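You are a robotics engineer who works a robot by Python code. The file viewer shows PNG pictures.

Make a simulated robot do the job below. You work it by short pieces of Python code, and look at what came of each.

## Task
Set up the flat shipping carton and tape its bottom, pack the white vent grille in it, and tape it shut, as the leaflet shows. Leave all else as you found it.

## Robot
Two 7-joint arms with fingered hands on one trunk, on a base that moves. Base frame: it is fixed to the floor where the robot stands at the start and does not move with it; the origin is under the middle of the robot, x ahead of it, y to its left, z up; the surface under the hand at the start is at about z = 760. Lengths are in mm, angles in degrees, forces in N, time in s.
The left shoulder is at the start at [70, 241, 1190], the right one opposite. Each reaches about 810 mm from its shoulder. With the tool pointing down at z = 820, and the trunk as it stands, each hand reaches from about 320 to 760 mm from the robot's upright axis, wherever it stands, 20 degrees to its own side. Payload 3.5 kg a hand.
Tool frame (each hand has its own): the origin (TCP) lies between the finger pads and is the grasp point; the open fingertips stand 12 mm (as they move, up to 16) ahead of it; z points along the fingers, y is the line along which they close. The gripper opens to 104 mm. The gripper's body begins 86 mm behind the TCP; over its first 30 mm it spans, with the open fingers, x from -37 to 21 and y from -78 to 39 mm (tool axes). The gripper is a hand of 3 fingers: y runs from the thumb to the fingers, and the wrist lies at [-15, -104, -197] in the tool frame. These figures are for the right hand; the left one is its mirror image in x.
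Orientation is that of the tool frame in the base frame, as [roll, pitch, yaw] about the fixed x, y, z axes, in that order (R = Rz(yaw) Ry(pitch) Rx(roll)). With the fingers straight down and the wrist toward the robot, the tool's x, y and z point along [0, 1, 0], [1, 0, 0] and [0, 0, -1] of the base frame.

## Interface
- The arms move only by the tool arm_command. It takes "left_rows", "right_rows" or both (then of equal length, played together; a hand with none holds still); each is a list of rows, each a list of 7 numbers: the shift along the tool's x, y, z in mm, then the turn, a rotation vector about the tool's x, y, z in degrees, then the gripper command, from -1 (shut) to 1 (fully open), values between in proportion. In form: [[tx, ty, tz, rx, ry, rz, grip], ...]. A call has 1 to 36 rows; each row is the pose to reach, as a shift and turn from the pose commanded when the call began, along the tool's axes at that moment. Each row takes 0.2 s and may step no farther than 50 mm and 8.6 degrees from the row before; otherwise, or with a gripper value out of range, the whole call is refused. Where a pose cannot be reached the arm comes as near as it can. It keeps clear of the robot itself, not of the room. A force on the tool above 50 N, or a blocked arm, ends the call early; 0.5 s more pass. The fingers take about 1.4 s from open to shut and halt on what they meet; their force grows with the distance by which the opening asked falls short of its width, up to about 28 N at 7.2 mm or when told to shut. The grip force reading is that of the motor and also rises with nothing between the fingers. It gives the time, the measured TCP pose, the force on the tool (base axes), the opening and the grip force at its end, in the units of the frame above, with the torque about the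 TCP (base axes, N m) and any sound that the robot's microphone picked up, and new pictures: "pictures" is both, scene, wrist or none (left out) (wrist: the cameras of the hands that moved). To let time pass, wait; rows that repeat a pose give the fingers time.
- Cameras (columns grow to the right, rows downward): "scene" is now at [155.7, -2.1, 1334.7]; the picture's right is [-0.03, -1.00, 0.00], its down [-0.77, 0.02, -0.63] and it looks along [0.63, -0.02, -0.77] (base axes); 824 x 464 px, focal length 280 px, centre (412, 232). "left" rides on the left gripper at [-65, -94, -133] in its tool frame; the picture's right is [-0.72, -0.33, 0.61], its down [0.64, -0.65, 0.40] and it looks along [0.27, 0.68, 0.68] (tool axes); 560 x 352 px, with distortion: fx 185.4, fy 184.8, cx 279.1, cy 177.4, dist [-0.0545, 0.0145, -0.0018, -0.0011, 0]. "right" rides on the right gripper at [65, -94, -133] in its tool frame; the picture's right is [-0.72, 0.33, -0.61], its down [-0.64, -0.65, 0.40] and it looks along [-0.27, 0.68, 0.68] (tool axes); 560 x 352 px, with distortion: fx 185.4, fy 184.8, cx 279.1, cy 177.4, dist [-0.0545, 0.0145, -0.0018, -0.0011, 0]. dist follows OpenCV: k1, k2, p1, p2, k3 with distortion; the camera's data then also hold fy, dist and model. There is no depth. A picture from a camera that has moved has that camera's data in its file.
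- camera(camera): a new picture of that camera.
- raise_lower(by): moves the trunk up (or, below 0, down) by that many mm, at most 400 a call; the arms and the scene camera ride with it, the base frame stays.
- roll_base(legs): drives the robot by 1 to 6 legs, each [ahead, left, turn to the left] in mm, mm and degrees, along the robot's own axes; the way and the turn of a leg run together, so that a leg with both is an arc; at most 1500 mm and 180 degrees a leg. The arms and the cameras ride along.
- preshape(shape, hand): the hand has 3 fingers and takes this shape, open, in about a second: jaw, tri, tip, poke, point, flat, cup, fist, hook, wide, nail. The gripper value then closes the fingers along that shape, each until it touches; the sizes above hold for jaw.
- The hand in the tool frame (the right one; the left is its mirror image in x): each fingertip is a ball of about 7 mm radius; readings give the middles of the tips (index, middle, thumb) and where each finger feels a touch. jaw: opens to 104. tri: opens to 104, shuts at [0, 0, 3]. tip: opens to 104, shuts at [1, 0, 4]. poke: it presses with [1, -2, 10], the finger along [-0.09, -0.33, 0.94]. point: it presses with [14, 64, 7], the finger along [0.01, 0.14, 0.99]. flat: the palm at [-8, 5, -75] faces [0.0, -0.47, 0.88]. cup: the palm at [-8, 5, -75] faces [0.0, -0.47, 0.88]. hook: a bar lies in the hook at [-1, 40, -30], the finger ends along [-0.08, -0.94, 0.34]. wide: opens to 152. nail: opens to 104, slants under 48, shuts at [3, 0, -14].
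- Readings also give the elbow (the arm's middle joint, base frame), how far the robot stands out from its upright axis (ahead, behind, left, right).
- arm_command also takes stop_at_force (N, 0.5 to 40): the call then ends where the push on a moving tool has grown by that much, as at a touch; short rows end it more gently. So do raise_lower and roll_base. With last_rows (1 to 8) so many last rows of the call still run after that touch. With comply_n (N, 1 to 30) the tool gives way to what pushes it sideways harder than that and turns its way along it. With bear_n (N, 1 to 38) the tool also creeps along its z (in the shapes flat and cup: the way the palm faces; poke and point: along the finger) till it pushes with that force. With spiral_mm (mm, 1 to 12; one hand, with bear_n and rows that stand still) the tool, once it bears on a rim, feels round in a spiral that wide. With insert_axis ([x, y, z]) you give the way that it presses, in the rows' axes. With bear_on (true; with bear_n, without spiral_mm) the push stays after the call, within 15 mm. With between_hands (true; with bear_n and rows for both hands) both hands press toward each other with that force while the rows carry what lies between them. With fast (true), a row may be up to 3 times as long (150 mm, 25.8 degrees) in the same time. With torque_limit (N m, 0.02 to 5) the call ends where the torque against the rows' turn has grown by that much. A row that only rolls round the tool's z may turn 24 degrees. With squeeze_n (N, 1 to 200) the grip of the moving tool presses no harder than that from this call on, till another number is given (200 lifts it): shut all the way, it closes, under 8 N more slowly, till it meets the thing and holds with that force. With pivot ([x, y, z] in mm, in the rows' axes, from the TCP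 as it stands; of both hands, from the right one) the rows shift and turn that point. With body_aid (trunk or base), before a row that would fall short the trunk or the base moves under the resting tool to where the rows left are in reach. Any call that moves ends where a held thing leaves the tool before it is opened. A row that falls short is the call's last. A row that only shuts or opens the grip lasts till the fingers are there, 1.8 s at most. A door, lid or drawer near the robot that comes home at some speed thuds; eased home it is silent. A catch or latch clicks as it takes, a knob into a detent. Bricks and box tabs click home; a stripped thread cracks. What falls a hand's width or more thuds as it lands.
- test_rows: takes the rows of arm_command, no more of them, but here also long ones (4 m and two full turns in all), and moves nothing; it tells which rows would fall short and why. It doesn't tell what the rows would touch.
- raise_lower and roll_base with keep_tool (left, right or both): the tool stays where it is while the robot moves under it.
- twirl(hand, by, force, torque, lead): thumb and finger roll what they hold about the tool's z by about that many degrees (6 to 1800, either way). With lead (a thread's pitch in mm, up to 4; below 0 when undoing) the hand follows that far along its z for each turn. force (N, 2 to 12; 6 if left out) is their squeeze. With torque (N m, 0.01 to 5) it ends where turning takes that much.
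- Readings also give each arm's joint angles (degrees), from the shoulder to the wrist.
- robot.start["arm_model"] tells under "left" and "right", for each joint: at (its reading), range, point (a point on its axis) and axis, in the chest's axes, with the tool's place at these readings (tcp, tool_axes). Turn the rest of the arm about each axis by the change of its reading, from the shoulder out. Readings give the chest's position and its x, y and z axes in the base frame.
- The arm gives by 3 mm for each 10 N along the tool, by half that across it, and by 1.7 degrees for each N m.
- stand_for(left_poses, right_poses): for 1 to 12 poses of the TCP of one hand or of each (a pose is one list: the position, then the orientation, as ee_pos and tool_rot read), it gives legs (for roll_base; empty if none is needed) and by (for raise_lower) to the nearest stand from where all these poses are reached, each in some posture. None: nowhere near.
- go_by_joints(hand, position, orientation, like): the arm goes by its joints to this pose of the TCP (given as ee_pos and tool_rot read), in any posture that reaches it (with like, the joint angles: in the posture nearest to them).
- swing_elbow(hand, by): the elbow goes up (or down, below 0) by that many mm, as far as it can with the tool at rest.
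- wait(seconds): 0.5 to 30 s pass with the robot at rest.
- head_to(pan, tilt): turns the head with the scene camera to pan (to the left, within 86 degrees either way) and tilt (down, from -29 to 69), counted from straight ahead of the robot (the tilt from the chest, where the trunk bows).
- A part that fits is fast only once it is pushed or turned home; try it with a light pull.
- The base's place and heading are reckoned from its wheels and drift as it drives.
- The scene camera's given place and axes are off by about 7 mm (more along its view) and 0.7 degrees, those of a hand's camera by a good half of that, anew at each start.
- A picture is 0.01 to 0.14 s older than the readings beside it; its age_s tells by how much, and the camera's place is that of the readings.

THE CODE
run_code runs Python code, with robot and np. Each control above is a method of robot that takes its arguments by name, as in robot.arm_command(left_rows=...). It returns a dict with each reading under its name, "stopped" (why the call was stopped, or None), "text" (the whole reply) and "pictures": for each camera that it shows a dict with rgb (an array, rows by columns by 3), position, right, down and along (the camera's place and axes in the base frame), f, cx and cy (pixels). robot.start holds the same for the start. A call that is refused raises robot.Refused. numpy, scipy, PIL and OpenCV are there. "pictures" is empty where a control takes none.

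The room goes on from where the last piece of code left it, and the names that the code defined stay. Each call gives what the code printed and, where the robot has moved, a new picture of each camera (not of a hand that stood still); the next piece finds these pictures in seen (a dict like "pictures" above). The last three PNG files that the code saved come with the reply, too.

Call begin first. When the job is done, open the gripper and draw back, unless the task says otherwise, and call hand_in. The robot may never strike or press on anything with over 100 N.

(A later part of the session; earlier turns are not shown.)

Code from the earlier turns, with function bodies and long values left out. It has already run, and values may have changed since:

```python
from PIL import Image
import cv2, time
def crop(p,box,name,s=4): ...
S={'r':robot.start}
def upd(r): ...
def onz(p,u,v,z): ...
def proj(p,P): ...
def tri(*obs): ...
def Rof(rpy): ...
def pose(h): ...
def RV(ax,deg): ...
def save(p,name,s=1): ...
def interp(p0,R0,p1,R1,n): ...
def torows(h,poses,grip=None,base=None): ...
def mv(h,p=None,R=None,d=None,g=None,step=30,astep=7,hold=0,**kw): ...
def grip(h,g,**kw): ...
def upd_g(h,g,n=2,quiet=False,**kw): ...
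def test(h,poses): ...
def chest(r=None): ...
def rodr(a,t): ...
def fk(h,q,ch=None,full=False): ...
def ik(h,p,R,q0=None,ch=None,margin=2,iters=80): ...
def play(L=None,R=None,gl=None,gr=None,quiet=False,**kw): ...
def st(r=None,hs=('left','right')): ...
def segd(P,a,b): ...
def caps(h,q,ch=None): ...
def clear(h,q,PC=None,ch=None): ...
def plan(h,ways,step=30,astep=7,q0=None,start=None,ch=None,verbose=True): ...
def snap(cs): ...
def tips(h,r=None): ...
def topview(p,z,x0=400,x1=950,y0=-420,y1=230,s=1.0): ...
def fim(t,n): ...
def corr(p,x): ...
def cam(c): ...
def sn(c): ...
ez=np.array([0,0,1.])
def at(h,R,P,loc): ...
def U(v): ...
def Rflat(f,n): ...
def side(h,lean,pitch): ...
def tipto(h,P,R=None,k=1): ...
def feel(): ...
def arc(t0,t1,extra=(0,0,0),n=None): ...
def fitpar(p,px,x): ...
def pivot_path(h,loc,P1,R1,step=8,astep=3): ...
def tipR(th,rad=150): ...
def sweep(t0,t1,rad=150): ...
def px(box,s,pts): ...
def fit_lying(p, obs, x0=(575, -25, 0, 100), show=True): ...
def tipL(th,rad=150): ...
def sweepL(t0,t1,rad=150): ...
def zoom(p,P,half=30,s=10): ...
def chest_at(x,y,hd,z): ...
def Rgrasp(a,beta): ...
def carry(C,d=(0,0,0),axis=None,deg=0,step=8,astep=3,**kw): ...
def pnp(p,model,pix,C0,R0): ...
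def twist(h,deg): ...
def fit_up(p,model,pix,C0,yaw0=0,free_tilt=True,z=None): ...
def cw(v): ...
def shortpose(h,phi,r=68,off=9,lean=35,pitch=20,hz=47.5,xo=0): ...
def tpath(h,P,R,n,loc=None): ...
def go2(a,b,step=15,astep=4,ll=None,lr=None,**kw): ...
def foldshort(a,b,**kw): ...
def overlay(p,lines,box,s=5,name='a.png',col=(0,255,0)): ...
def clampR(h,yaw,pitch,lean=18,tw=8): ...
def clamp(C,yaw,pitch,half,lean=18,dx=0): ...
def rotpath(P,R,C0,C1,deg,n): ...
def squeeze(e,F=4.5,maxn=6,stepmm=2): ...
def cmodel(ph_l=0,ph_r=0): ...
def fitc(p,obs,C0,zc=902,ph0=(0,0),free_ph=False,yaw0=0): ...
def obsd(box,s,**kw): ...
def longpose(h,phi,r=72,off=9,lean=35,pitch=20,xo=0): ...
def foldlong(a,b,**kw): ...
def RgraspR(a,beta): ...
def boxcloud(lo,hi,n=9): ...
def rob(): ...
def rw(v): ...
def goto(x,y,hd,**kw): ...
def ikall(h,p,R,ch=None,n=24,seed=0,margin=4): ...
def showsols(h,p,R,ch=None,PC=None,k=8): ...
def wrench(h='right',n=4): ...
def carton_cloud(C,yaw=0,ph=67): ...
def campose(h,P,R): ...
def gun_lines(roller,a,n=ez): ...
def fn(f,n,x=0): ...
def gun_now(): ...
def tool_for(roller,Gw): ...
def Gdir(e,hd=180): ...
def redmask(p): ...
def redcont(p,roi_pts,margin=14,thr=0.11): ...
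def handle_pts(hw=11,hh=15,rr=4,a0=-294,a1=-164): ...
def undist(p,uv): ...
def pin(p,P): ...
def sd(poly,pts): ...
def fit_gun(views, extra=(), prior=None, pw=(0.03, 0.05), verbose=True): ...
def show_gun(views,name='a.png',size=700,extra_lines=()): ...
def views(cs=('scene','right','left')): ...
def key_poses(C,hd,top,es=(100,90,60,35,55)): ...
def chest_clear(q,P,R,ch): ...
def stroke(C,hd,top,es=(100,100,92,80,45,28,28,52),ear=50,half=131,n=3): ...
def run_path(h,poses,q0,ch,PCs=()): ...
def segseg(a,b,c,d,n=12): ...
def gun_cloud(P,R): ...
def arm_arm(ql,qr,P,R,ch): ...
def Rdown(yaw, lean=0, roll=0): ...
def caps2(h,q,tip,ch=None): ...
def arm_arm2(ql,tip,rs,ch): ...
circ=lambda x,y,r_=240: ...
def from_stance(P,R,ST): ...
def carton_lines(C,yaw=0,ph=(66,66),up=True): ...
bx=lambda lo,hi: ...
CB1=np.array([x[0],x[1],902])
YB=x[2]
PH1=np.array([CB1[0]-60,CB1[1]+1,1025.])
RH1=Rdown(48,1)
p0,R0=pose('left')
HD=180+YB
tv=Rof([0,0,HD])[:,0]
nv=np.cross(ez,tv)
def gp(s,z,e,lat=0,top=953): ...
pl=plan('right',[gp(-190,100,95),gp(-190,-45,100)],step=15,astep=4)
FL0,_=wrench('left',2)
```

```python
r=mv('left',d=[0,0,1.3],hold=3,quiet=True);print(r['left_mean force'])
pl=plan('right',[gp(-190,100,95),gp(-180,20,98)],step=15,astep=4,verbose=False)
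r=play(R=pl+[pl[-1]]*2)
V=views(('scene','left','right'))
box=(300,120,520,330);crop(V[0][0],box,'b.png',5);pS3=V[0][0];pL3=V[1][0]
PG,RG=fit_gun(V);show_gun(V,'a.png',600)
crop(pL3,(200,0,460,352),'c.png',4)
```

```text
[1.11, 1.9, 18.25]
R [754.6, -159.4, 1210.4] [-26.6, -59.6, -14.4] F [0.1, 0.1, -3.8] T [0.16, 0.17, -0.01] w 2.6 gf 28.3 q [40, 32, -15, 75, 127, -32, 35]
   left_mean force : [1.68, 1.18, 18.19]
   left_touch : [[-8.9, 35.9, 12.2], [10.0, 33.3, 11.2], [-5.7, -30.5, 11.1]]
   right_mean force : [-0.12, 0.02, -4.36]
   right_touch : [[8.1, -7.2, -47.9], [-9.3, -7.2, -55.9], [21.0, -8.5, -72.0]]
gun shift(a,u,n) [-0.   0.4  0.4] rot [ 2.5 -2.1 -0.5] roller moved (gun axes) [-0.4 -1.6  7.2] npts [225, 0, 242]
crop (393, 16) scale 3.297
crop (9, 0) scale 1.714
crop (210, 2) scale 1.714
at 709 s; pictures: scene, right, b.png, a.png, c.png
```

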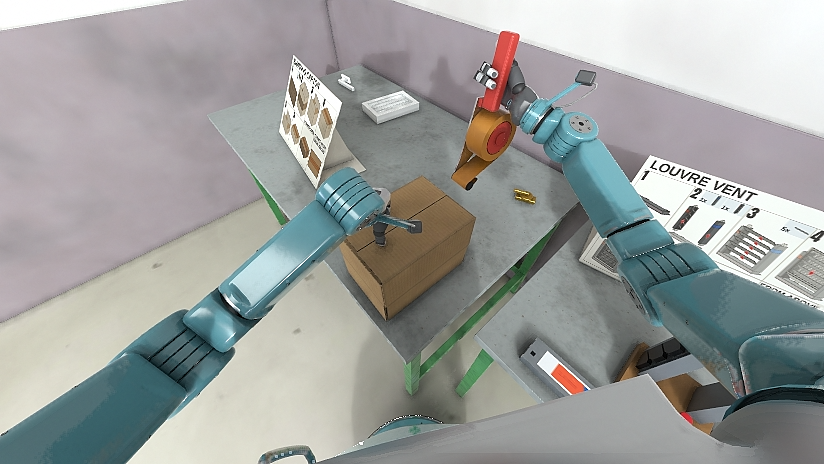

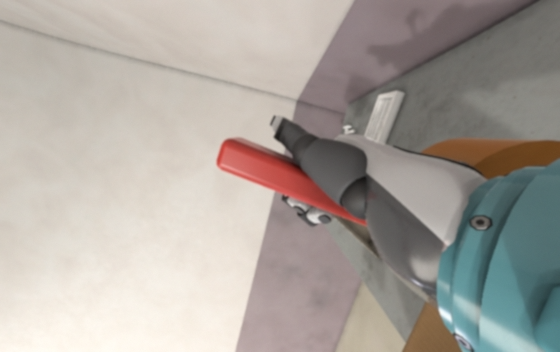

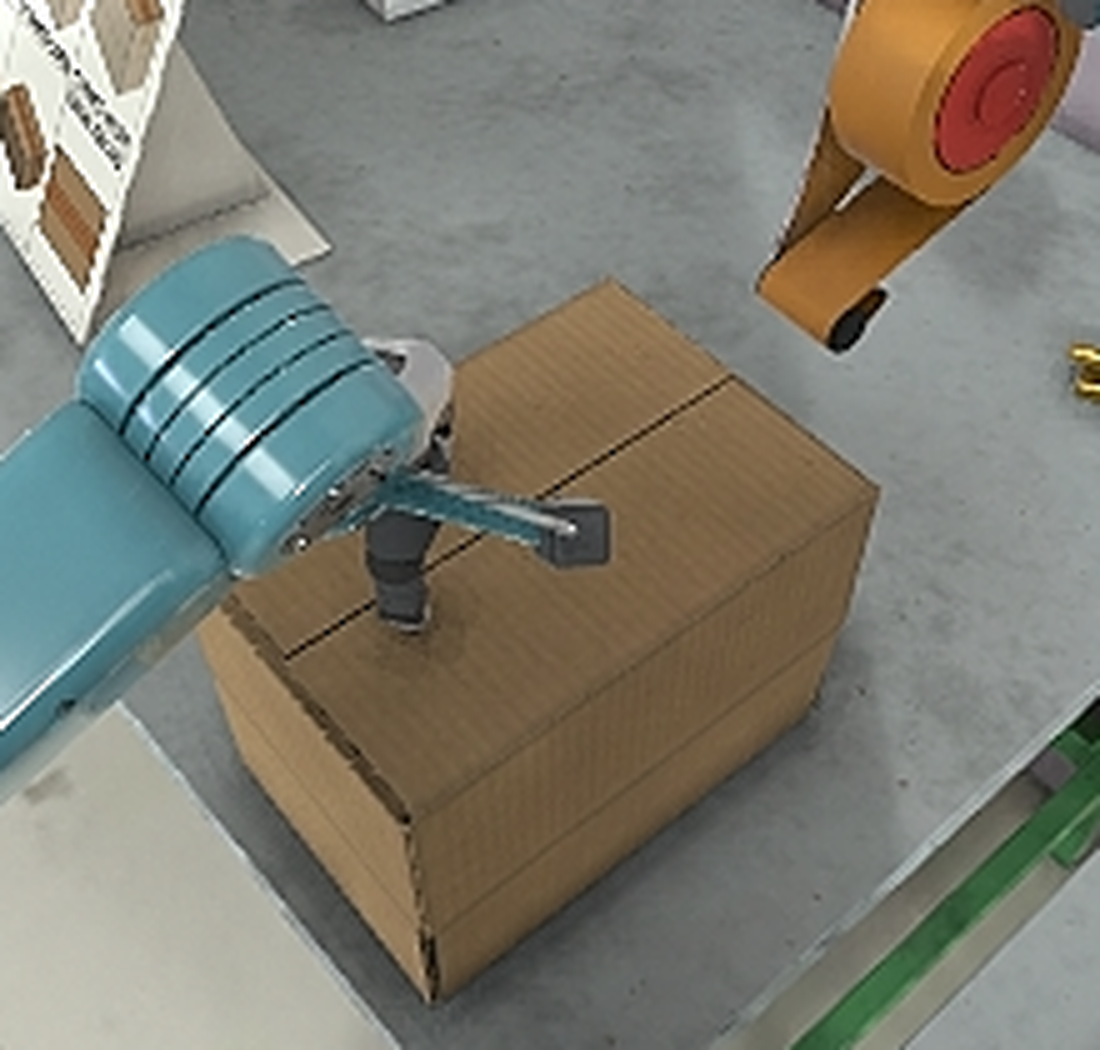

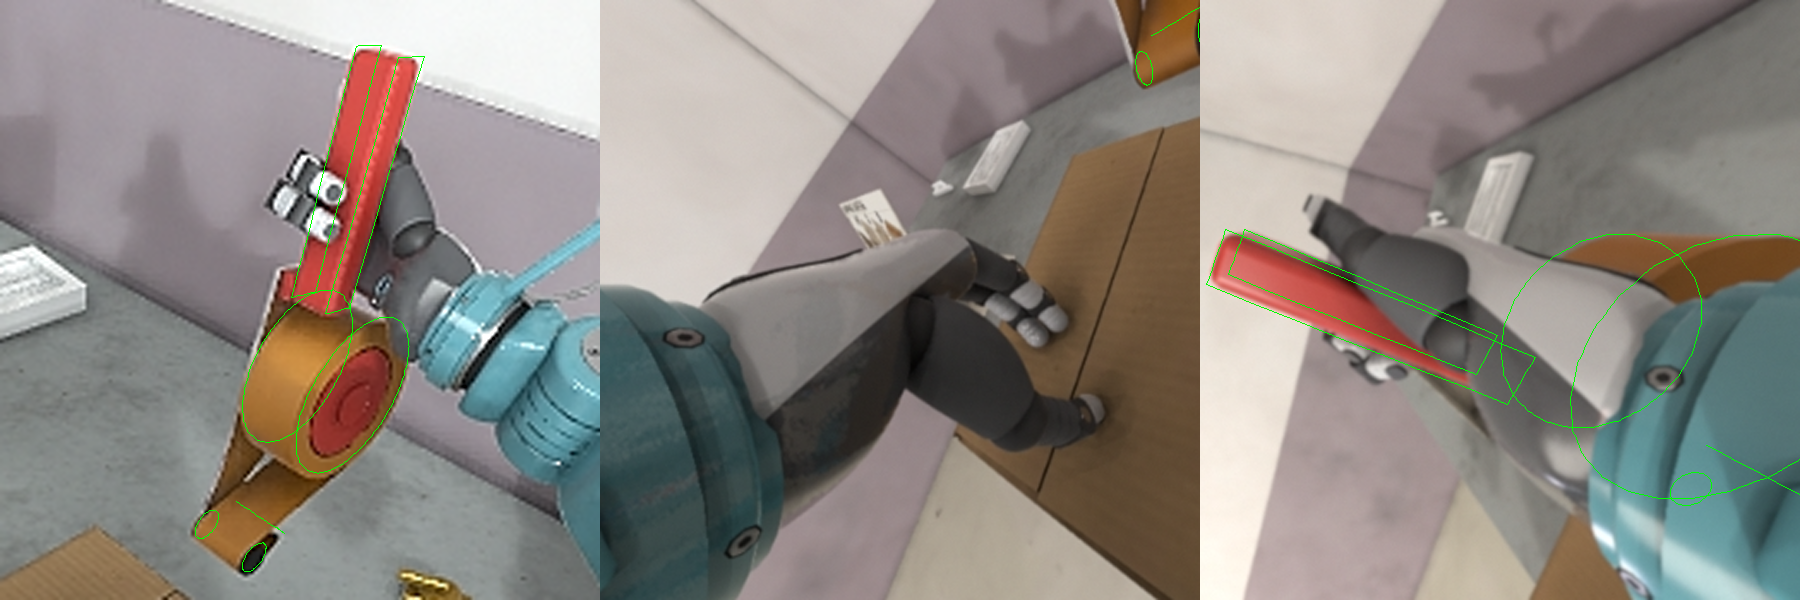

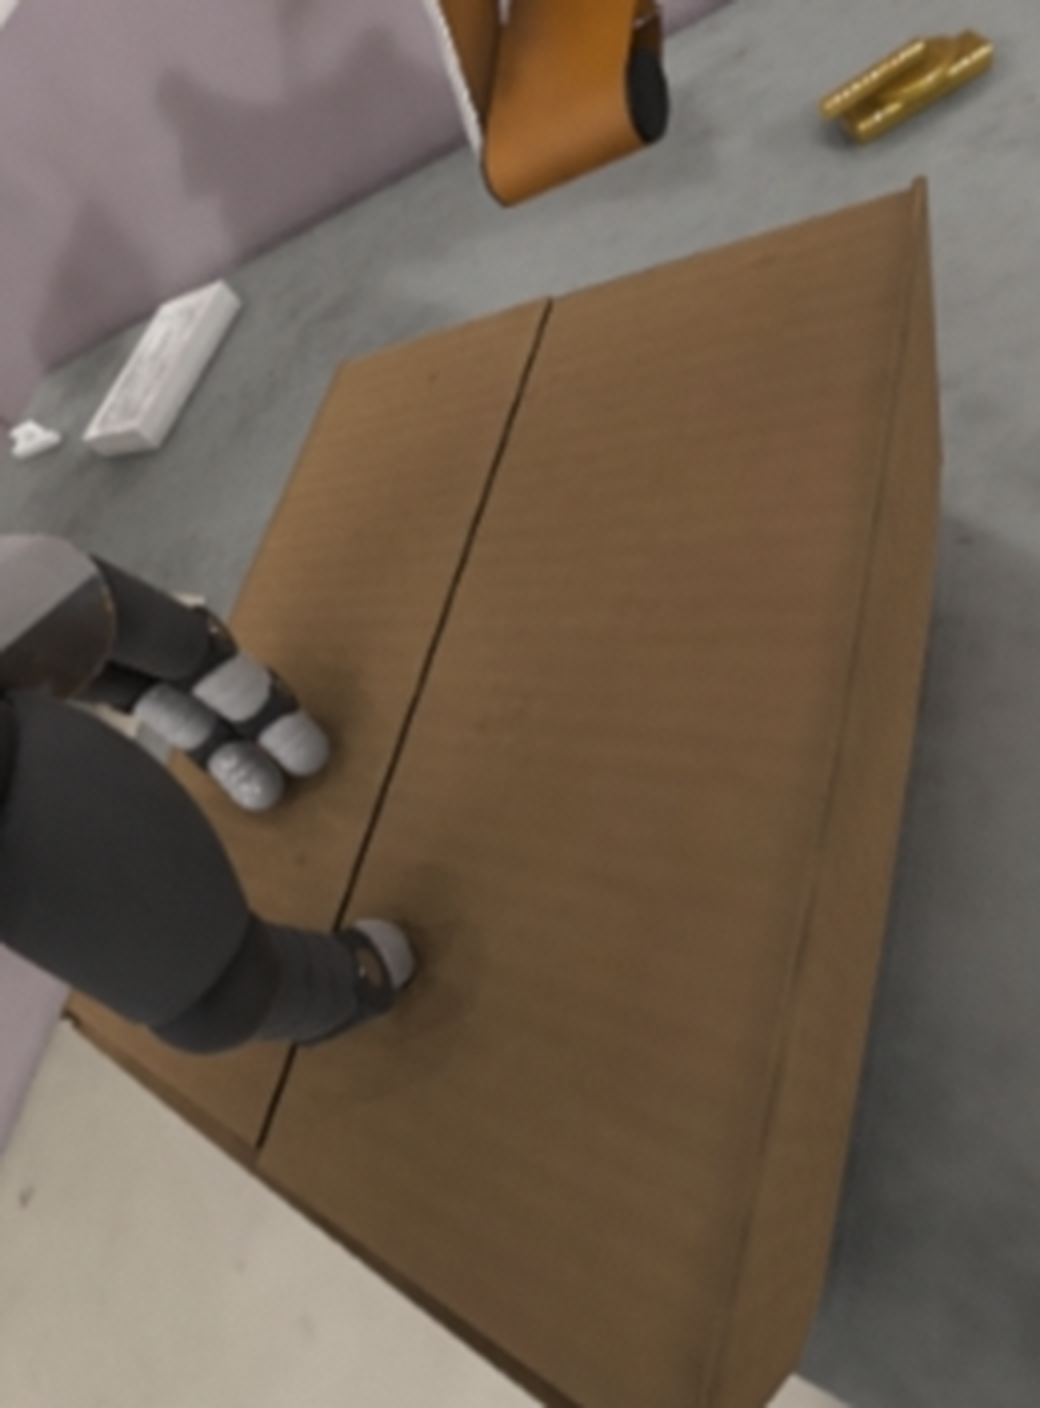

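```python
a=obsd((300,120),5,far=(731,376),near=(286,659),fl=(610,278),fr=(879,489),hub=(848,329))
b=obsd((200,0),4,far=(550,297),near=(260,1148),fl=(340,361),fr=(922,178),hub=(648,96))
for k in a: print(k,tri((pS3,*a[k]),(pL3,*b[k])),onz(pS3,*a[k],954.5).round(1),onz(pL3,*b[k],954.5).round(1))
g,Gw=gun_now();print('model hub end',(g+25*Gw[:,2]).round(1),'roller',g.round(1));print(Gw.round(3))
overlay(pL3,gun_lines(g,Gw[:,0],Gw[:,2])[1::2][:2]+[gun_lines(g,Gw[:,0],Gw[:,2])[-1]],(280,0,400,70),10,'a.png');
```

```text
far (array([ 679.9, -200.2,  953. ]), [0.6, 0.6]) [ 678.6 -201.9  954.5] [ 678.1 -200.6  954.5]
near (array([ 427.7, -196.6,  952.3]), [1.1, 1.1]) [ 426.7 -199.3  954.5] [ 428.4 -197.   954.5]
fl (array([ 682.2, -111.5,  954.5]), [0.3, 0.3]) [ 682.4 -111.7  954.5] [ 682.  -111.2  954.5]
fr (array([ 681.9, -292.7,  950.1]), [0.9, 0.9]) [ 677.6 -295.6  954.5] [ 676.9 -292.6  954.5]
hub (array([ 729.7, -226.5,  971.3]), [0.4, 0.4]) [ 745.4 -216.3  954.5] [ 763.6 -214.6  954.5]
model hub end [ 729.9 -227.4  973.8] roller [ 731.3 -202.5  972.6]
[[-0.15  0.99 -0.06]
 [-0.04 -0.06 -1.  ]
 [-0.99 -0.15  0.05]]
at 709 s; pictures: a.png
```

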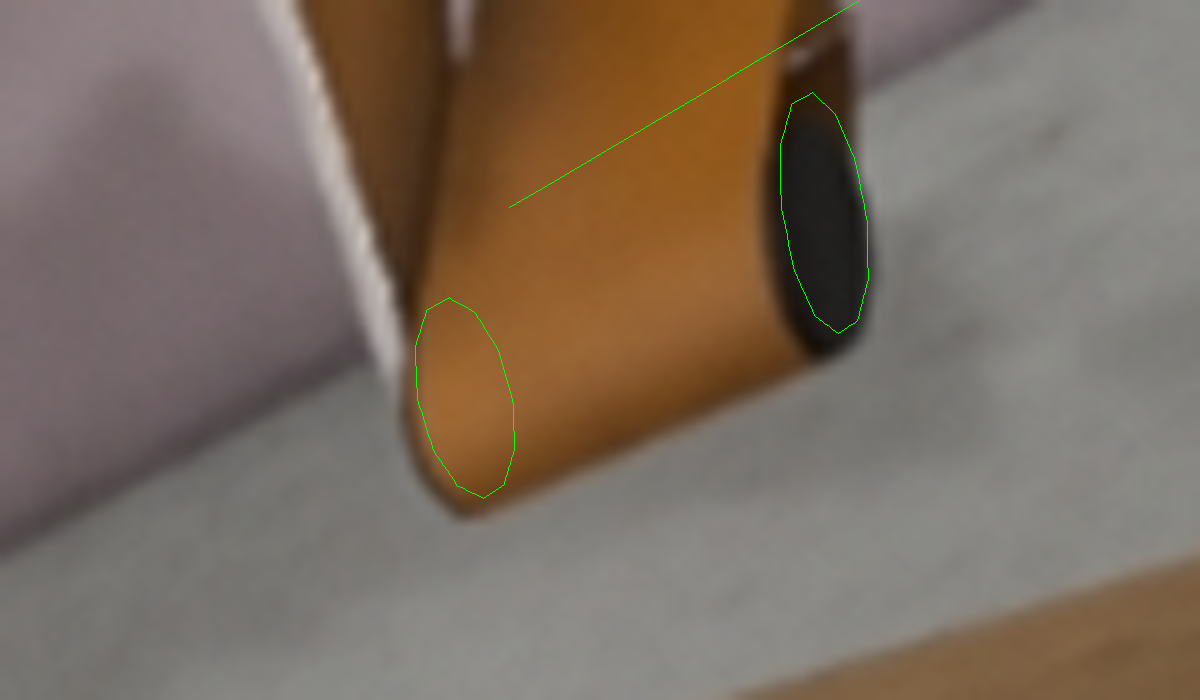

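```python
PG,RG=fit_gun(V,extra=[(0,[0,0,25],np.array(a['hub'])),(1,[0,0,25],np.array(b['hub'])),(1,[0,0,-24],np.array([325.7,40.3]))])
g,Gw=gun_now();print(g.round(1));print(Gw.round(3))
CS=np.array([553.8,-198.4,953.5]);HD=179.2;tv=Rof([0,0,HD])[:,0];nv=np.cross(ez,tv)
def gp(s,z,e,lat=0,roll=0,yaw=0):
    Gw=Gdir(e,HD)
    if roll: Gw=RV(tv,roll)@Gw
    if yaw: Gw=RV(ez,yaw)@Gw
    return tool_for(CS+z*ez+s*tv+lat*nv,Gw)
def gmeas():
    g,Gw=gun_now();d=g-CS;a=Gw[:,0];return np.array([d@tv,d[2],np.degrees(np.arctan2(-a[2],-a@tv)),d@nv])
NOM={}
def gstart(k):
    k=np.array(list(k)+[0]*(6-len(k)),float);P,R=gp(*k)
    for i in range(2): mv('right',P,R,step=10,astep=3,hold=2,quiet=True)
    NOM['k']=k;NOM['pose']=(P,R);print('meas',gmeas().round(1))
def gs(*ks,step=5,astep=2.5,hold=3,pr=True,**kw):
    k0=NOM['k'].copy();ps=[]
    for k in ks:
        k1=k0.copy()
        if isinstance(k,dict):
            for n_,v in k.items(): k1['s z e lat roll yaw'.split().index(n_)]=v
        else: k1[:len(k)]=k
        d=k1-k0;n=max(1,int(np.ceil(max(np.linalg.norm(d[[0,1,3]])/step,np.abs(d[[2,4,5]]).max()/astep))))
        ps+=[gp(*(k0+d*i/n)) for i in range(1,n+1)];k0=k1
    ps+=[ps[-1]]*hold
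    while ps:
        part,ps=ps[:36],ps[36:]
        r=upd(robot.arm_command(right_rows=torows('right',part,-1,base=NOM['pose']),pictures='none',**kw));NOM['pose']=part[-1]
        if r['stopped']: print('STOPPED',r['stopped']);break
    NOM['k']=k0
    F=np.array(r.get('right_mean force',r['right_force']))-FR0;FL=np.array(r.get('left_mean force',r['left_force']))
    NOM['F']=np.array([F@tv,F[2],F@nv])
    if pr: print('nom',k0[:4].round(1),'meas',gmeas().round(1),'F(t,z,n)',NOM['F'].round(1),'w',r['right_gripper_width'],'L',np.round([FL@tv,FL[2],FL@nv],1),{k:v for k,v in r.items() if 'sound' in k or 'heard' in k or 'short' in k})
    return r
gstart((-170,-45,100))
FR0,TR0=wrench('right',3);print(FR0,TR0);st()
```

```text
gun shift(a,u,n) [1.1 0.1 0.1] rot [ 1.   0.1 -0.2] roller moved (gun axes) [ 1.  -0.7 -0.9] npts [225, 0, 242]
[ 730.5 -201.6  971.7]
[[-0.15  0.98 -0.07]
 [-0.04 -0.08 -1.  ]
 [-0.99 -0.15  0.05]]
meas [-168.6  -44.5  100.    -0.7]
[ 0.   -0.1  -4.19] [0.14 0.18 0.01]
L [494.3, -195.1, 964.4] [179.0, 0.3, 138.0] F [2.3, 1.4, 17.6] T [-0.39, 0.14, -0.03] w 51.1 gf 0.5 q [48, 4, -56, 95, 12, -88, 47]
R [749.3, -168.4, 1148.9] [-22.0, -57.7, -14.8] F [-0.1, -0.4, -4.8] T [0.15, 0.18, 0.01] w 2.6 gf 27.6 q [37, 24, -7, 62, 132, -46, 20]
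   left_mean force : [1.78, 0.92, 17.72]
   left_touch : [[-9.4, 35.9, 12.8], [9.4, 32.8, 11.0], [-4.3, -31.5, 11.0]]
   right_mean force : [0.07, 0.0, -4.32]
   right_touch : [[7.4, -6.2, -48.3], [-8.5, -6.7, -55.5], [21.6, -8.5, -71.6]]
at 713 s; pictures: scene, right
```

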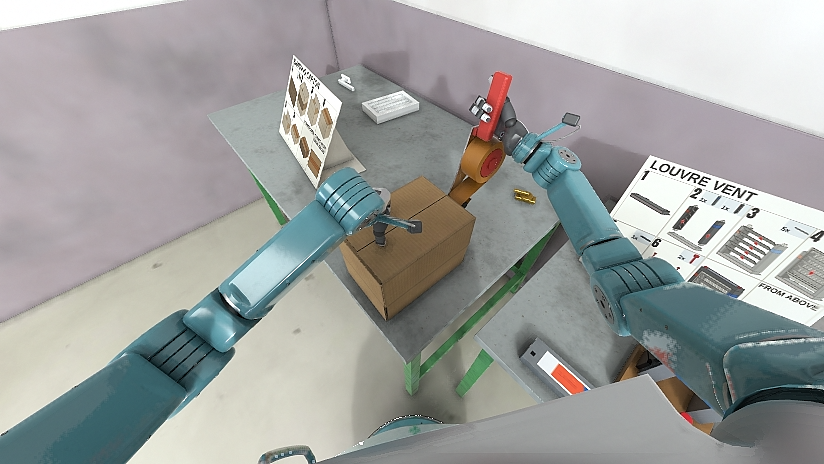

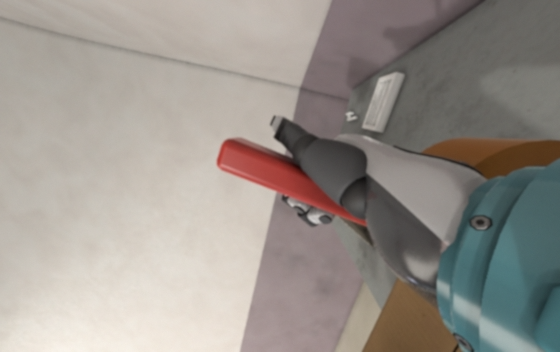

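```python
gs(dict(s=-150,z=-48))
for s in np.arange(-146,-120,3):
    gs(dict(s=s),step=2)
    if NOM['F'][0]<-4: break
V=views(('scene','left','right'));show_gun(V,'a.png',600)
```

```text
nom [-150.  -48.  100.    0.] meas [-151.5  -47.3  100.1    0.5] F(t,z,n) [ 0.3  0.2 -0.1] w 2.6 L [-1.7 17.9 -1.2] {}
nom [-146.  -48.  100.    0.] meas [-145.9  -48.   100.1    1. ] F(t,z,n) [-0.3  0.5  0.1] w 2.6 L [-1.5 17.9 -1.8] {}
nom [-143.  -48.  100.    0.] meas [-144.   -48.2   99.9    1.4] F(t,z,n) [-0.3 -0.1 -0.3] w 2.5 L [-1.  17.8 -1.5] {}
nom [-140.  -48.  100.    0.] meas [-141.6  -48.3   99.7    2.3] F(t,z,n) [-0.9 -0.1  0.3] w 2.5 L [-1.6 18.2 -1.2] {}
nom [-137.  -48.  100.    0.] meas [-139.5  -48.    99.5    1.5] F(t,z,n) [-1.9  0.5 -0.1] w 2.5 L [-1.5 17.9 -1. ] {}
nom [-134.  -48.  100.    0.] meas [-137.6  -48.9   99.     1. ] F(t,z,n) [-2.4  0.4  0. ] w 2.5 L [-1.  18.1 -1.3] {}
nom [-131.  -48.  100.    0.] meas [-136.6  -49.4   98.8    3. ] F(t,z,n) [-3.   0.3  0.2] w 2.5 L [-1.1 18.2 -1.1] {}
nom [-128.  -48.  100.    0.] meas [-136.1  -48.8   98.3    2.8] F(t,z,n) [-3.7  0.5  0.3] w 2.4 L [-1.2 18.1 -1.3] {'heard': 'rip'}
nom [-125.  -48.  100.    0.] meas [-134.3  -49.1   98.2    3. ] F(t,z,n) [-4.2  0.5  0.6] w 2.4 L [-0.8 18.3 -1.2] {}
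crop (387, 67) scale 3.75
crop (21, 0) scale 1.714
crop (210, 2) scale 1.714
at 723 s; pictures: scene, right, a.png
```

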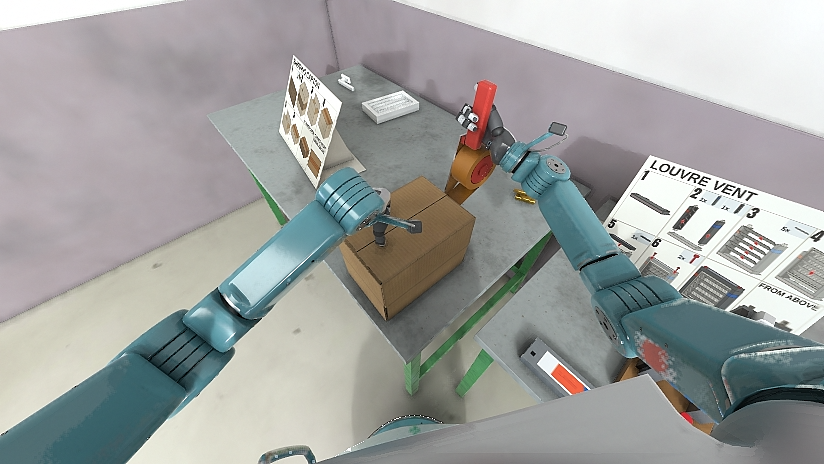

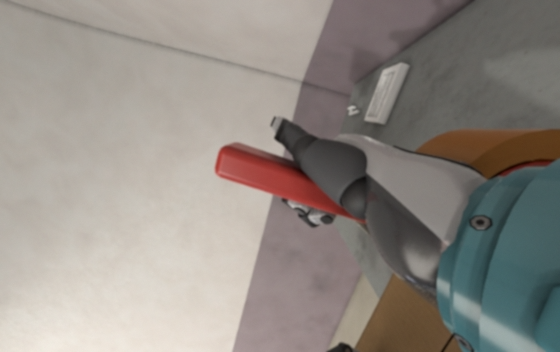

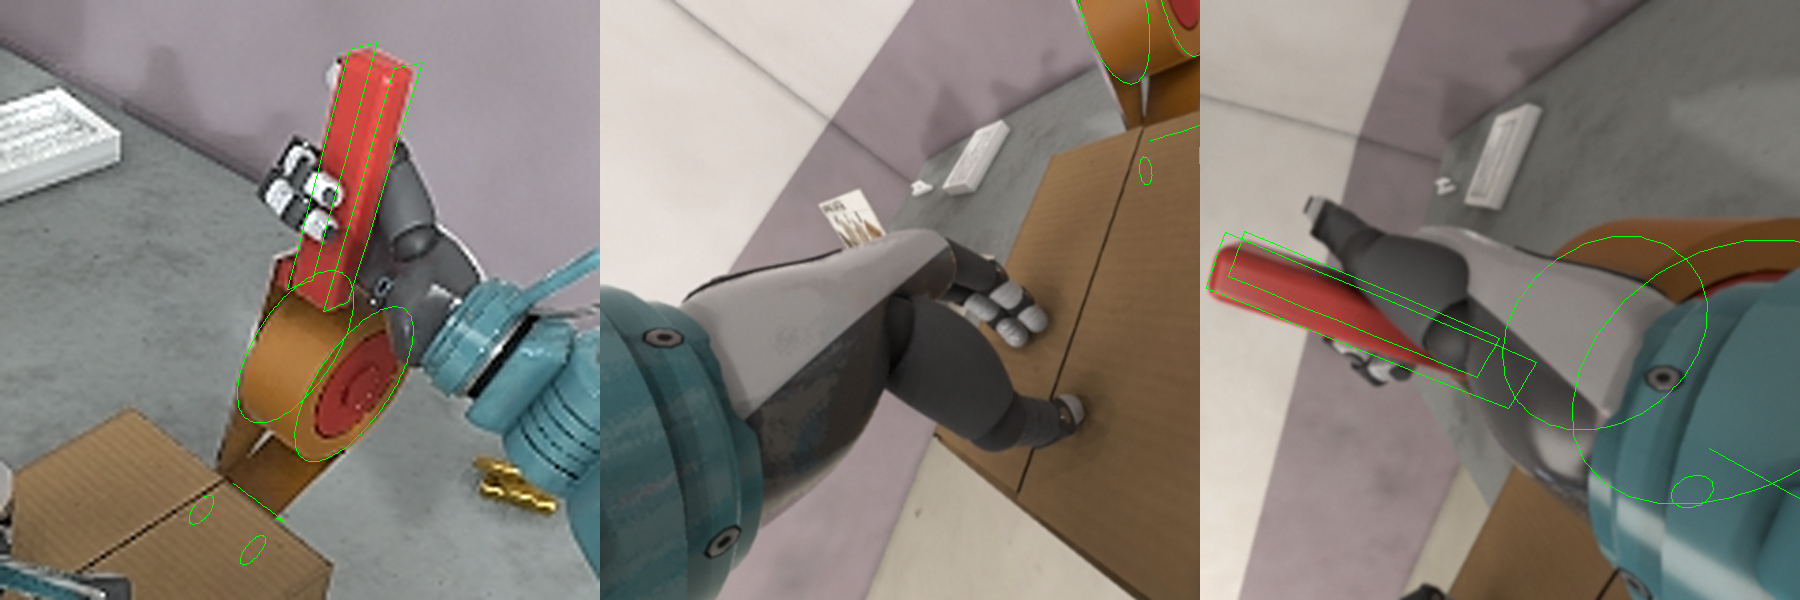

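```python
gs(dict(s=-122),step=2)
for z in (-42,-34,-26,-18):
    r=gs(dict(z=z),step=3)
print(r['text'][-600:])
V=views(('scene','left','right'));show_gun(V,'a.png',600)
```

```text
nom [-122.  -48.  100.    0.] meas [-132.2  -49.9   98.     2.6] F(t,z,n) [-5.1  0.5  0.5] w 2.4 L [-0.4 18.6 -1.2] {}
nom [-122.  -42.  100.    0.] meas [-130.6  -45.    98.     2.5] F(t,z,n) [-5.  -0.5  0.1] w 2.3 L [-0.6 18.2 -1.6] {}
nom [-122.  -34.  100.    0.] meas [-131.3  -36.6   98.     2.5] F(t,z,n) [-4.5 -0.5  0.3] w 2.3 L [-0.7 18.2 -1.3] {'heard': 'rip'}
nom [-122.  -26.  100.    0.] meas [-130.9  -28.1   98.    -0.7] F(t,z,n) [-4.9 -0.5  0.2] w 2.3 L [-0.8 18.3 -1.1] {}
nom [-122.  -18.  100.    0.] meas [-131.8  -19.6   98.1    1.2] F(t,z,n) [-4.4 -0.1 -0.3] w 2.3 L [-0.9 18.3 -1.3] {}
 [[6.3, -9.8, -45.4], [-11.1, -9.3, -54.1], [51.5, 48.0, -42.0]]
right_touch: [[7.7, -9.0, -47.0], [-8.8, -7.2, -57.5], [17.1, -10.8, -74.0]]
right_joint angles: [32.7, 26.7, -11.5, 78.3, 128.6, -35.3, 26.6]
right_elbow: [649.8, -611.4, 1049.6]
right joints allow a turn about the tool's z of: [90.0, -70.0]
trunk travel left (down, up): [-372.0, 382.0]
robot x, y, heading: [228.4, -611.2, 61.5]
stands out: [673.0, 240.0, 308.0, 438.0]
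chest position: [240.9, -587.9, 1279.3]
chest axes: [[0.4742, 0.8771, -0.0762], [-0.8797, 0.4756, 0.0005], [0.0367, 0.0668, 0.9971]]
head pan, tilt: [-12.1, 52.0]
crop (382, 49) scale 3.529
crop (7, 0) scale 1.714
crop (210, 2) scale 1.714
at 729 s; pictures: scene, right, a.png
```

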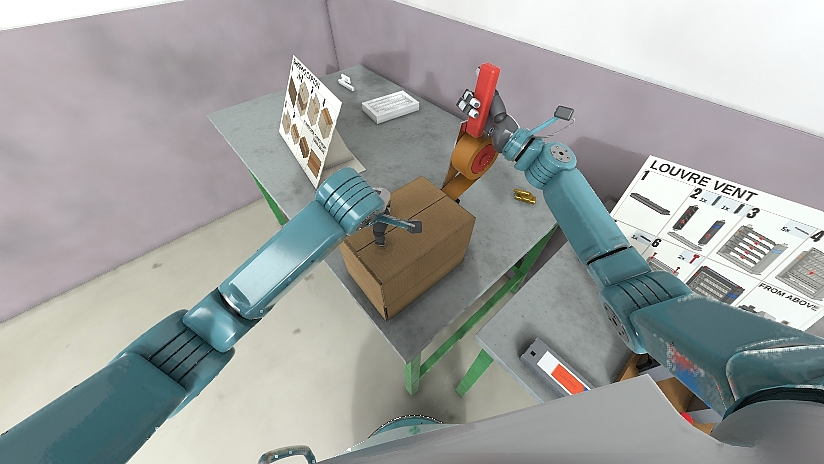

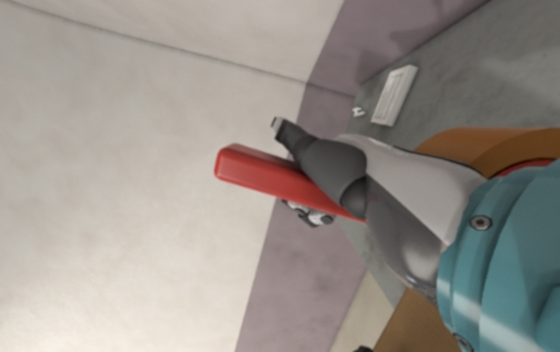

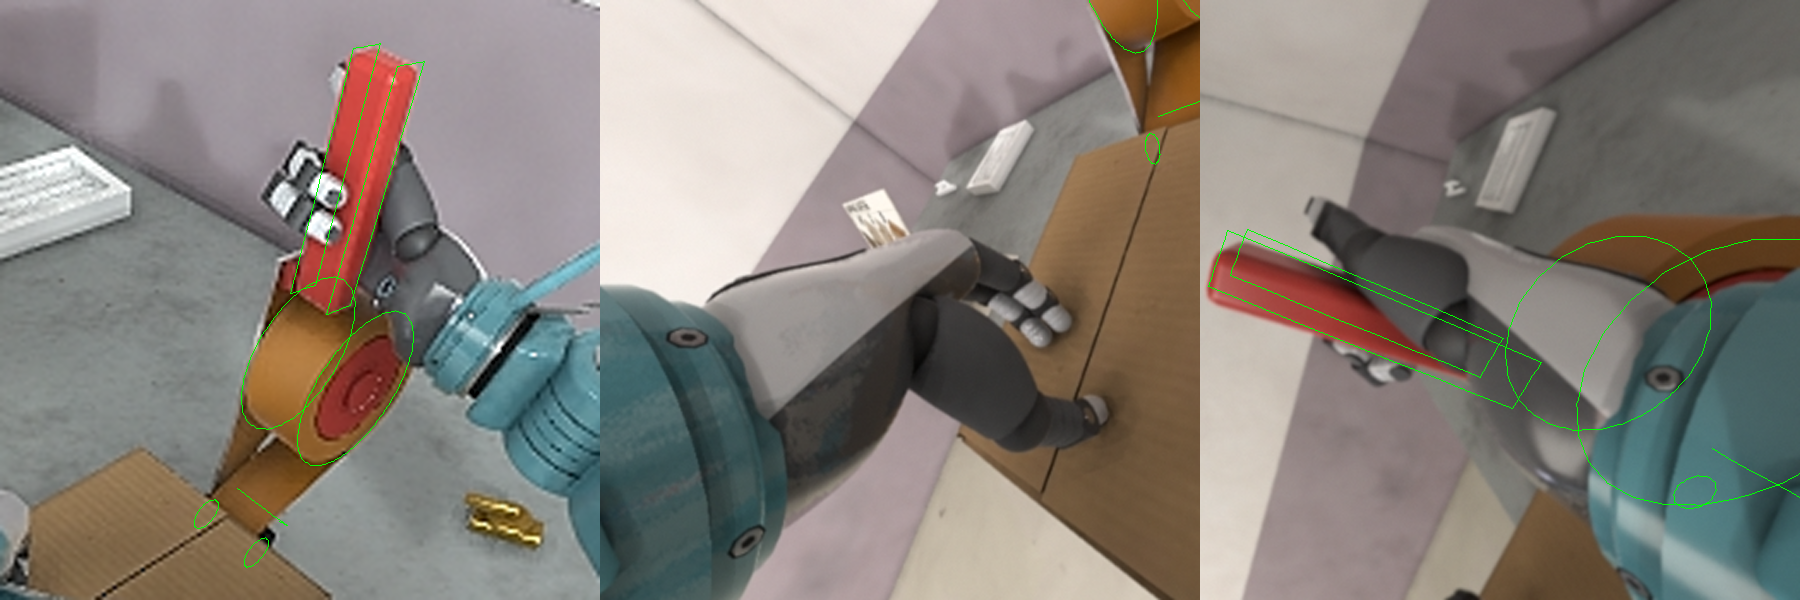

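```python
for s,z in ((-122,-10),(-123,-3),(-124,2),(-125,6),(-126,9)):
    r=gs(dict(s=s,z=z),step=2)
def look(name='a.png'):
    V=views(('scene','left'));g,_=gun_now();ims=[]
    for (p,_,_),h in zip(V,(50,90)):
        uv=proj(p,g)[0];H,W=p['rgb'].shape[:2];u0=int(np.clip(uv[0]-h,0,W-2*h));v0=int(np.clip(uv[1]-h*.8,0,H-2*h))
        ims.append(cv2.resize(np.asarray(p['rgb'],np.uint8)[v0:v0+2*h,u0:u0+2*h],(800,800),interpolation=cv2.INTER_CUBIC));print('crop',(u0,v0),'scale',400/h)
    Image.fromarray(np.hstack(ims)).save(name);return V
V=look()
```

```text
nom [-122.  -10.  100.    0.] meas [-131.3  -11.8   98.     1.9] F(t,z,n) [-4.9 -0.5  0.1] w 2.3 L [-0.5 18.8 -1. ] {'heard': 'rip'}
nom [-123.   -3.  100.    0.] meas [-129.9   -5.2   98.1    0.7] F(t,z,n) [-4.6 -0.5 -0.2] w 2.3 L [-1.  18.6 -1.2] {}
nom [-124.    2.  100.    0.] meas [-131.2    0.1   98.4    0.4] F(t,z,n) [-4.1  0.  -0.1] w 2.3 L [-0.8 18.4 -1.4] {}
nom [-125.    6.  100.    0.] meas [-130.3    5.5   98.8    1.3] F(t,z,n) [-3.3  3.  -0. ] w 2.3 L [-1.4 17.7 -1.3] {'heard': 'rip'}
nom [-126.    9.  100.    0.] meas [-128.6    7.7   99.3    0.2] F(t,z,n) [-2.3  0.7 -0. ] w 2.0 L [-1.4 18.2 -1.2] {}
crop (396, 151) scale 8.0
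crop (245, 0) scale 4.444444444444445
at 736 s; pictures: scene, right, a.png
```

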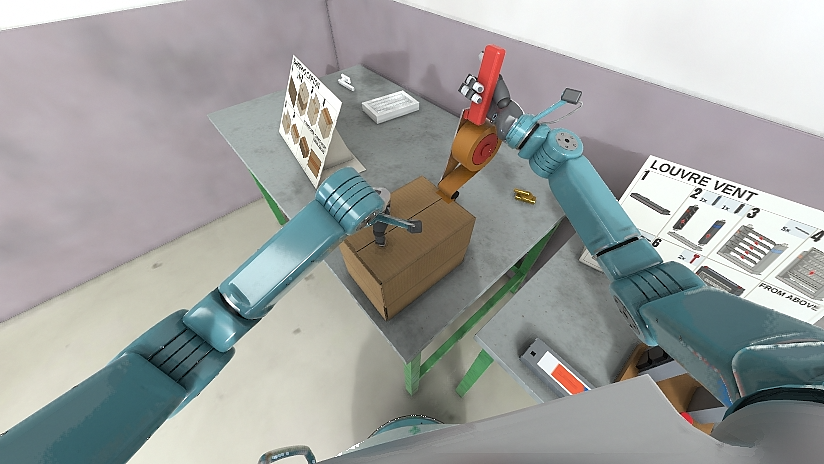

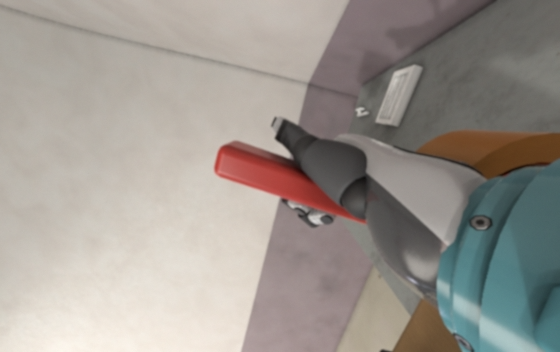

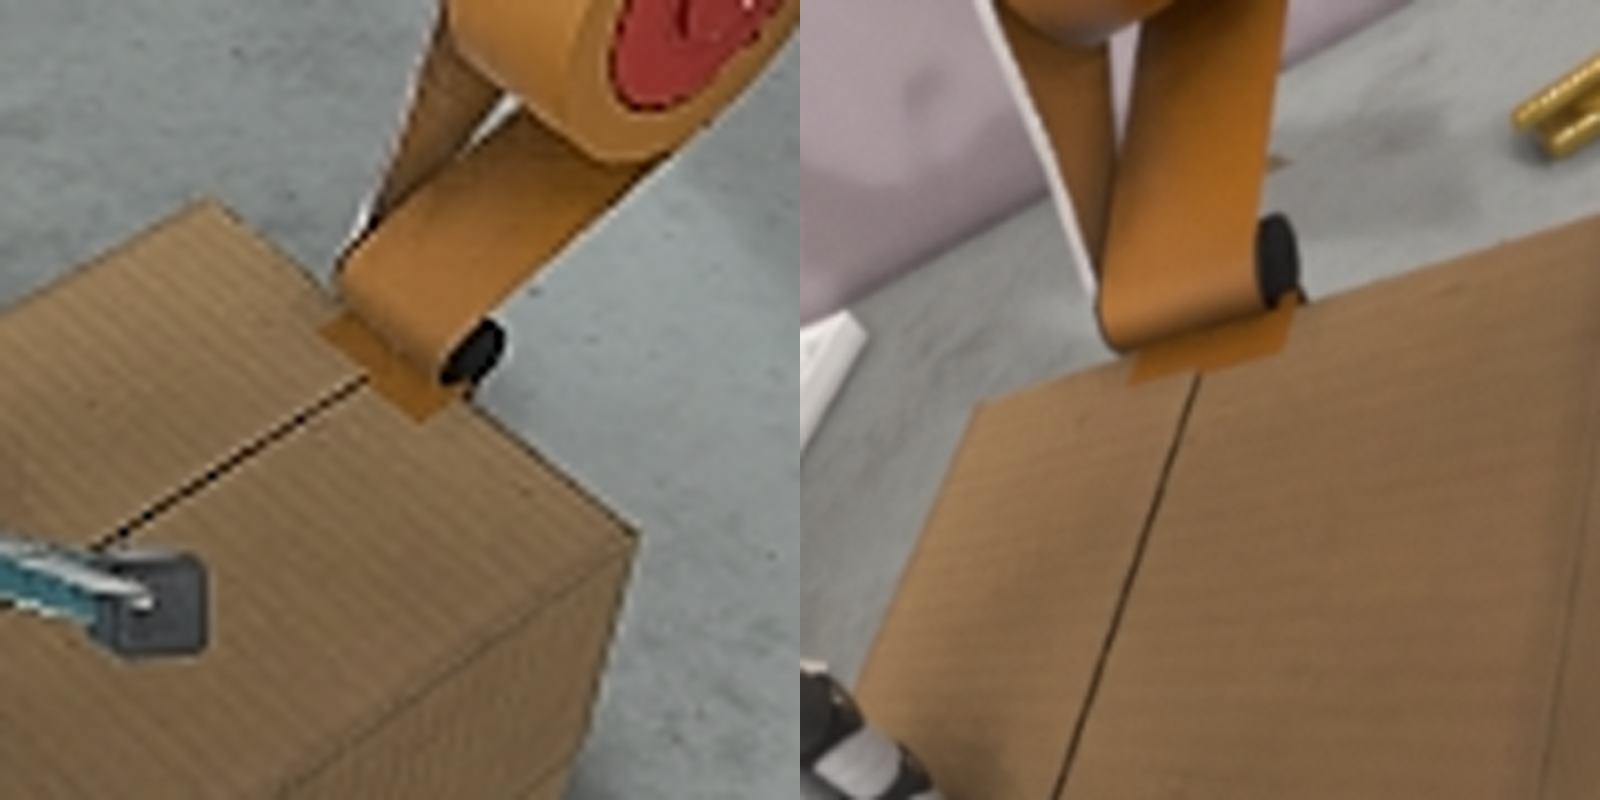

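```python
def rolltop(targets,F=6,kz=2.0,maxdz=2.5):
    for s,e in targets:
        z=NOM['k'][1]+np.clip((NOM['F'][1]-F)/kz,-maxdz,maxdz)
        r=gs(dict(s=s,e=e,z=z),step=4,astep=1.5)
        if r['stopped'] or abs(NOM['F'][0])>9: break
gs(dict(s=-121,z=9.5),step=2)
gs(dict(s=-114,z=9.5),step=2)
rolltop([(-106,98),(-96,96),(-84,94),(-70,92)])
V=look()
```

```text
nom [-121.     9.5  100.     0. ] meas [-126.5   10.    98.7    0.1] F(t,z,n) [-3.4  2.7  0.2] w 2.0 L [-1.1 18.1 -1.1] {}
nom [-114.     9.5  100.     0. ] meas [-122.6   10.3   98.1    1.9] F(t,z,n) [-5.   3.9 -0.2] w 2.0 L [-1.1 17.8 -1.7] {}
nom [-106.     8.4   98.     0. ] meas [-120.7   10.1   95.5    1.9] F(t,z,n) [-6.6  7.2  0.7] w 2.0 L [-1.5 17.7 -2.2] {}
nom [-96.   9.  96.   0.] meas [-112.4   10.    92.6    3.9] F(t,z,n) [-7.8  7.6  0.8] w 2.0 L [-0.9 18.1 -2.2] {}
nom [-84.    9.9  94.    0. ] meas [-83.4  10.7  94.    0.7] F(t,z,n) [-0.3  3.2  0.1] w 1.6 L [-0.9 17.4 -2.2] {'heard': 'rip'}
nom [-70.    8.4  92.    0. ] meas [-69.3   9.3  91.9   2.3] F(t,z,n) [-0.6  5.1 -0.3] w 1.6 L [-1.  17.9 -1.9] {'heard': 'rip'}
crop (378, 163) scale 8.0
crop (233, 30) scale 4.444444444444445
at 745 s; pictures: scene, right, a.png
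```

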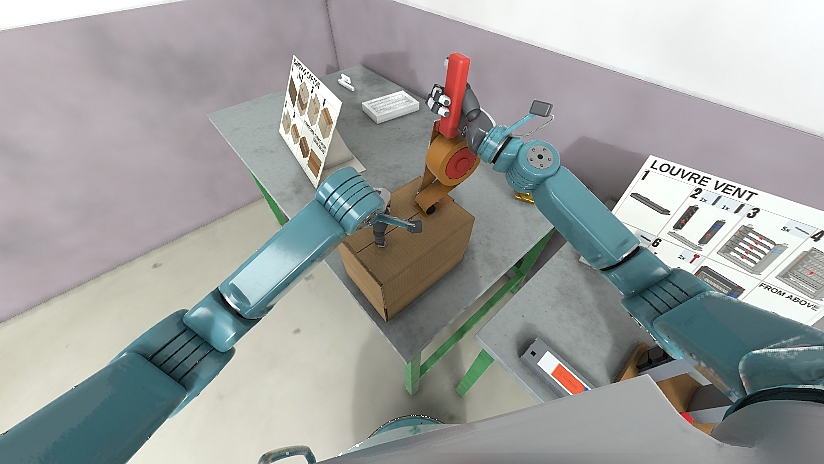

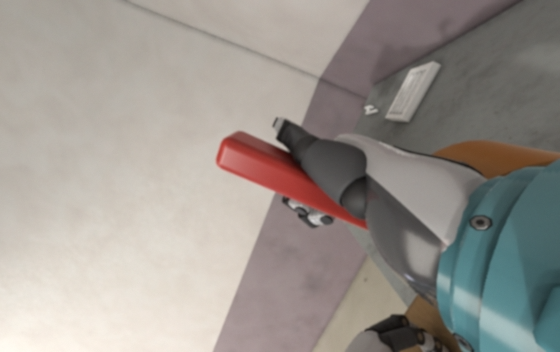

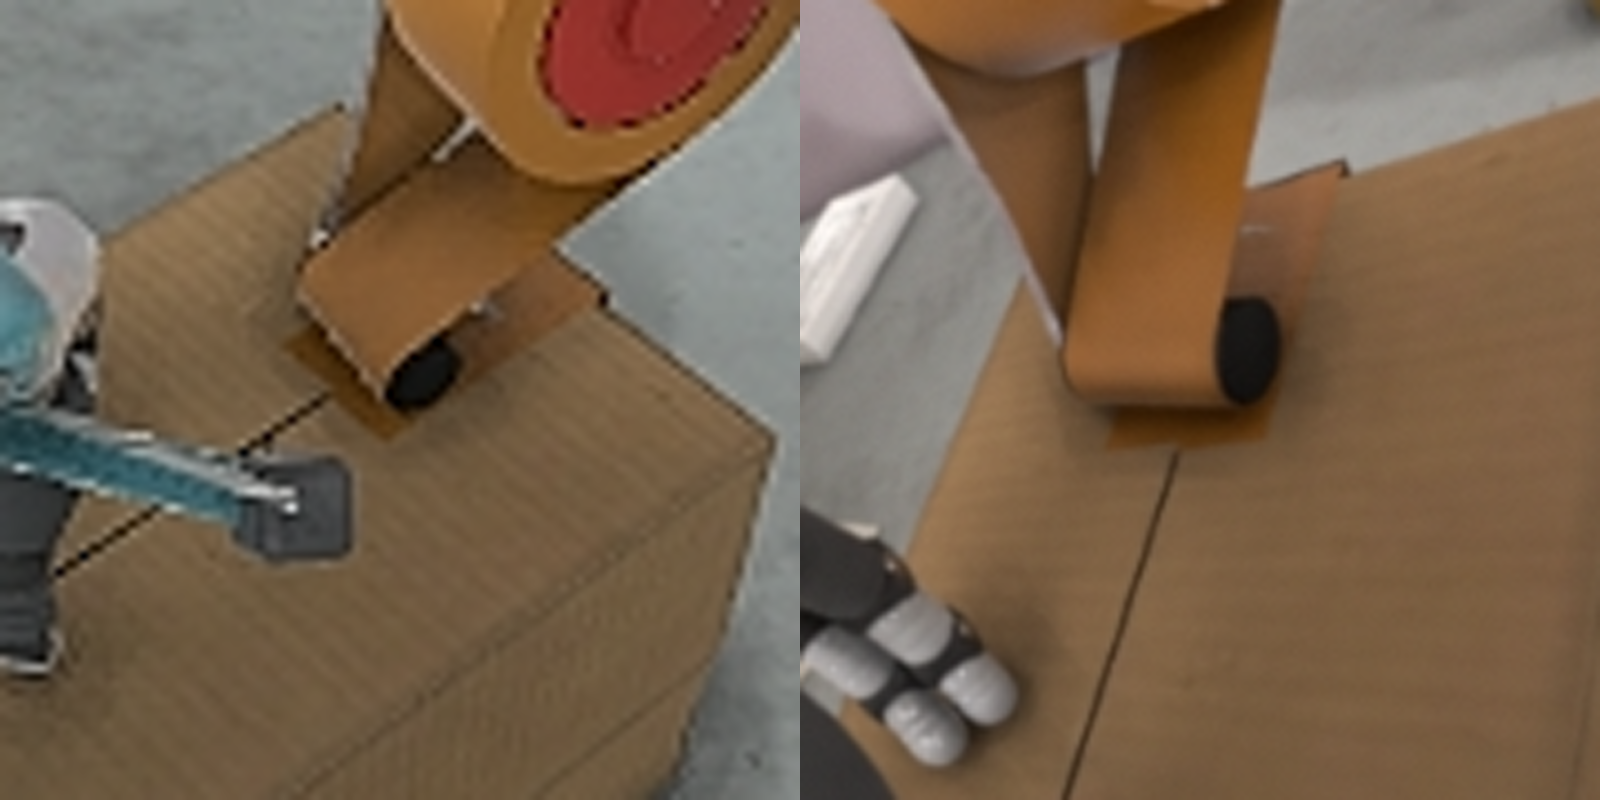

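```python
rolltop([(-55,91),(-40,90),(-25,90),(-12,90)],F=7)
V=look()
ch=chest();print(arm_arm2(S['r']['left_joint angles'],[0,35,4],[(0,caps('right',S['r']['right_joint angles']),gun_cloud(*pose('right')))],ch))
```

```text
nom [-55.    7.5  91.    0. ] meas [-55.5   8.9  90.8  -0.6] F(t,z,n) [-0.9  9.2 -0.3] w 1.6 L [-1.6 17.6 -1.8] {}
nom [-40.    8.6  90.    0. ] meas [-39.5  10.8  89.7   1.8] F(t,z,n) [-1.4  8.6  0.1] w 1.6 L [-1.4 17.6 -1.4] {'heard': 'rip'}
nom [-25.    9.4  90.    0. ] meas [-23.7   9.7  89.8   0.6] F(t,z,n) [-0.5  6.9  0.3] w 1.6 L [-1.5 17.3 -1.5] {'heard': 'rip'}
nom [-12.    9.4  90.    0. ] meas [-10.7   9.1  89.8  -0.2] F(t,z,n) [-1.1  8.6 -0.2] w 1.6 L [-1.1 18.2 -1.5] {}
crop (358, 174) scale 8.0
crop (216, 76) scale 4.444444444444445
(36, 'fing-gun', 0)
at 751 s; pictures: scene, right, a.png
```

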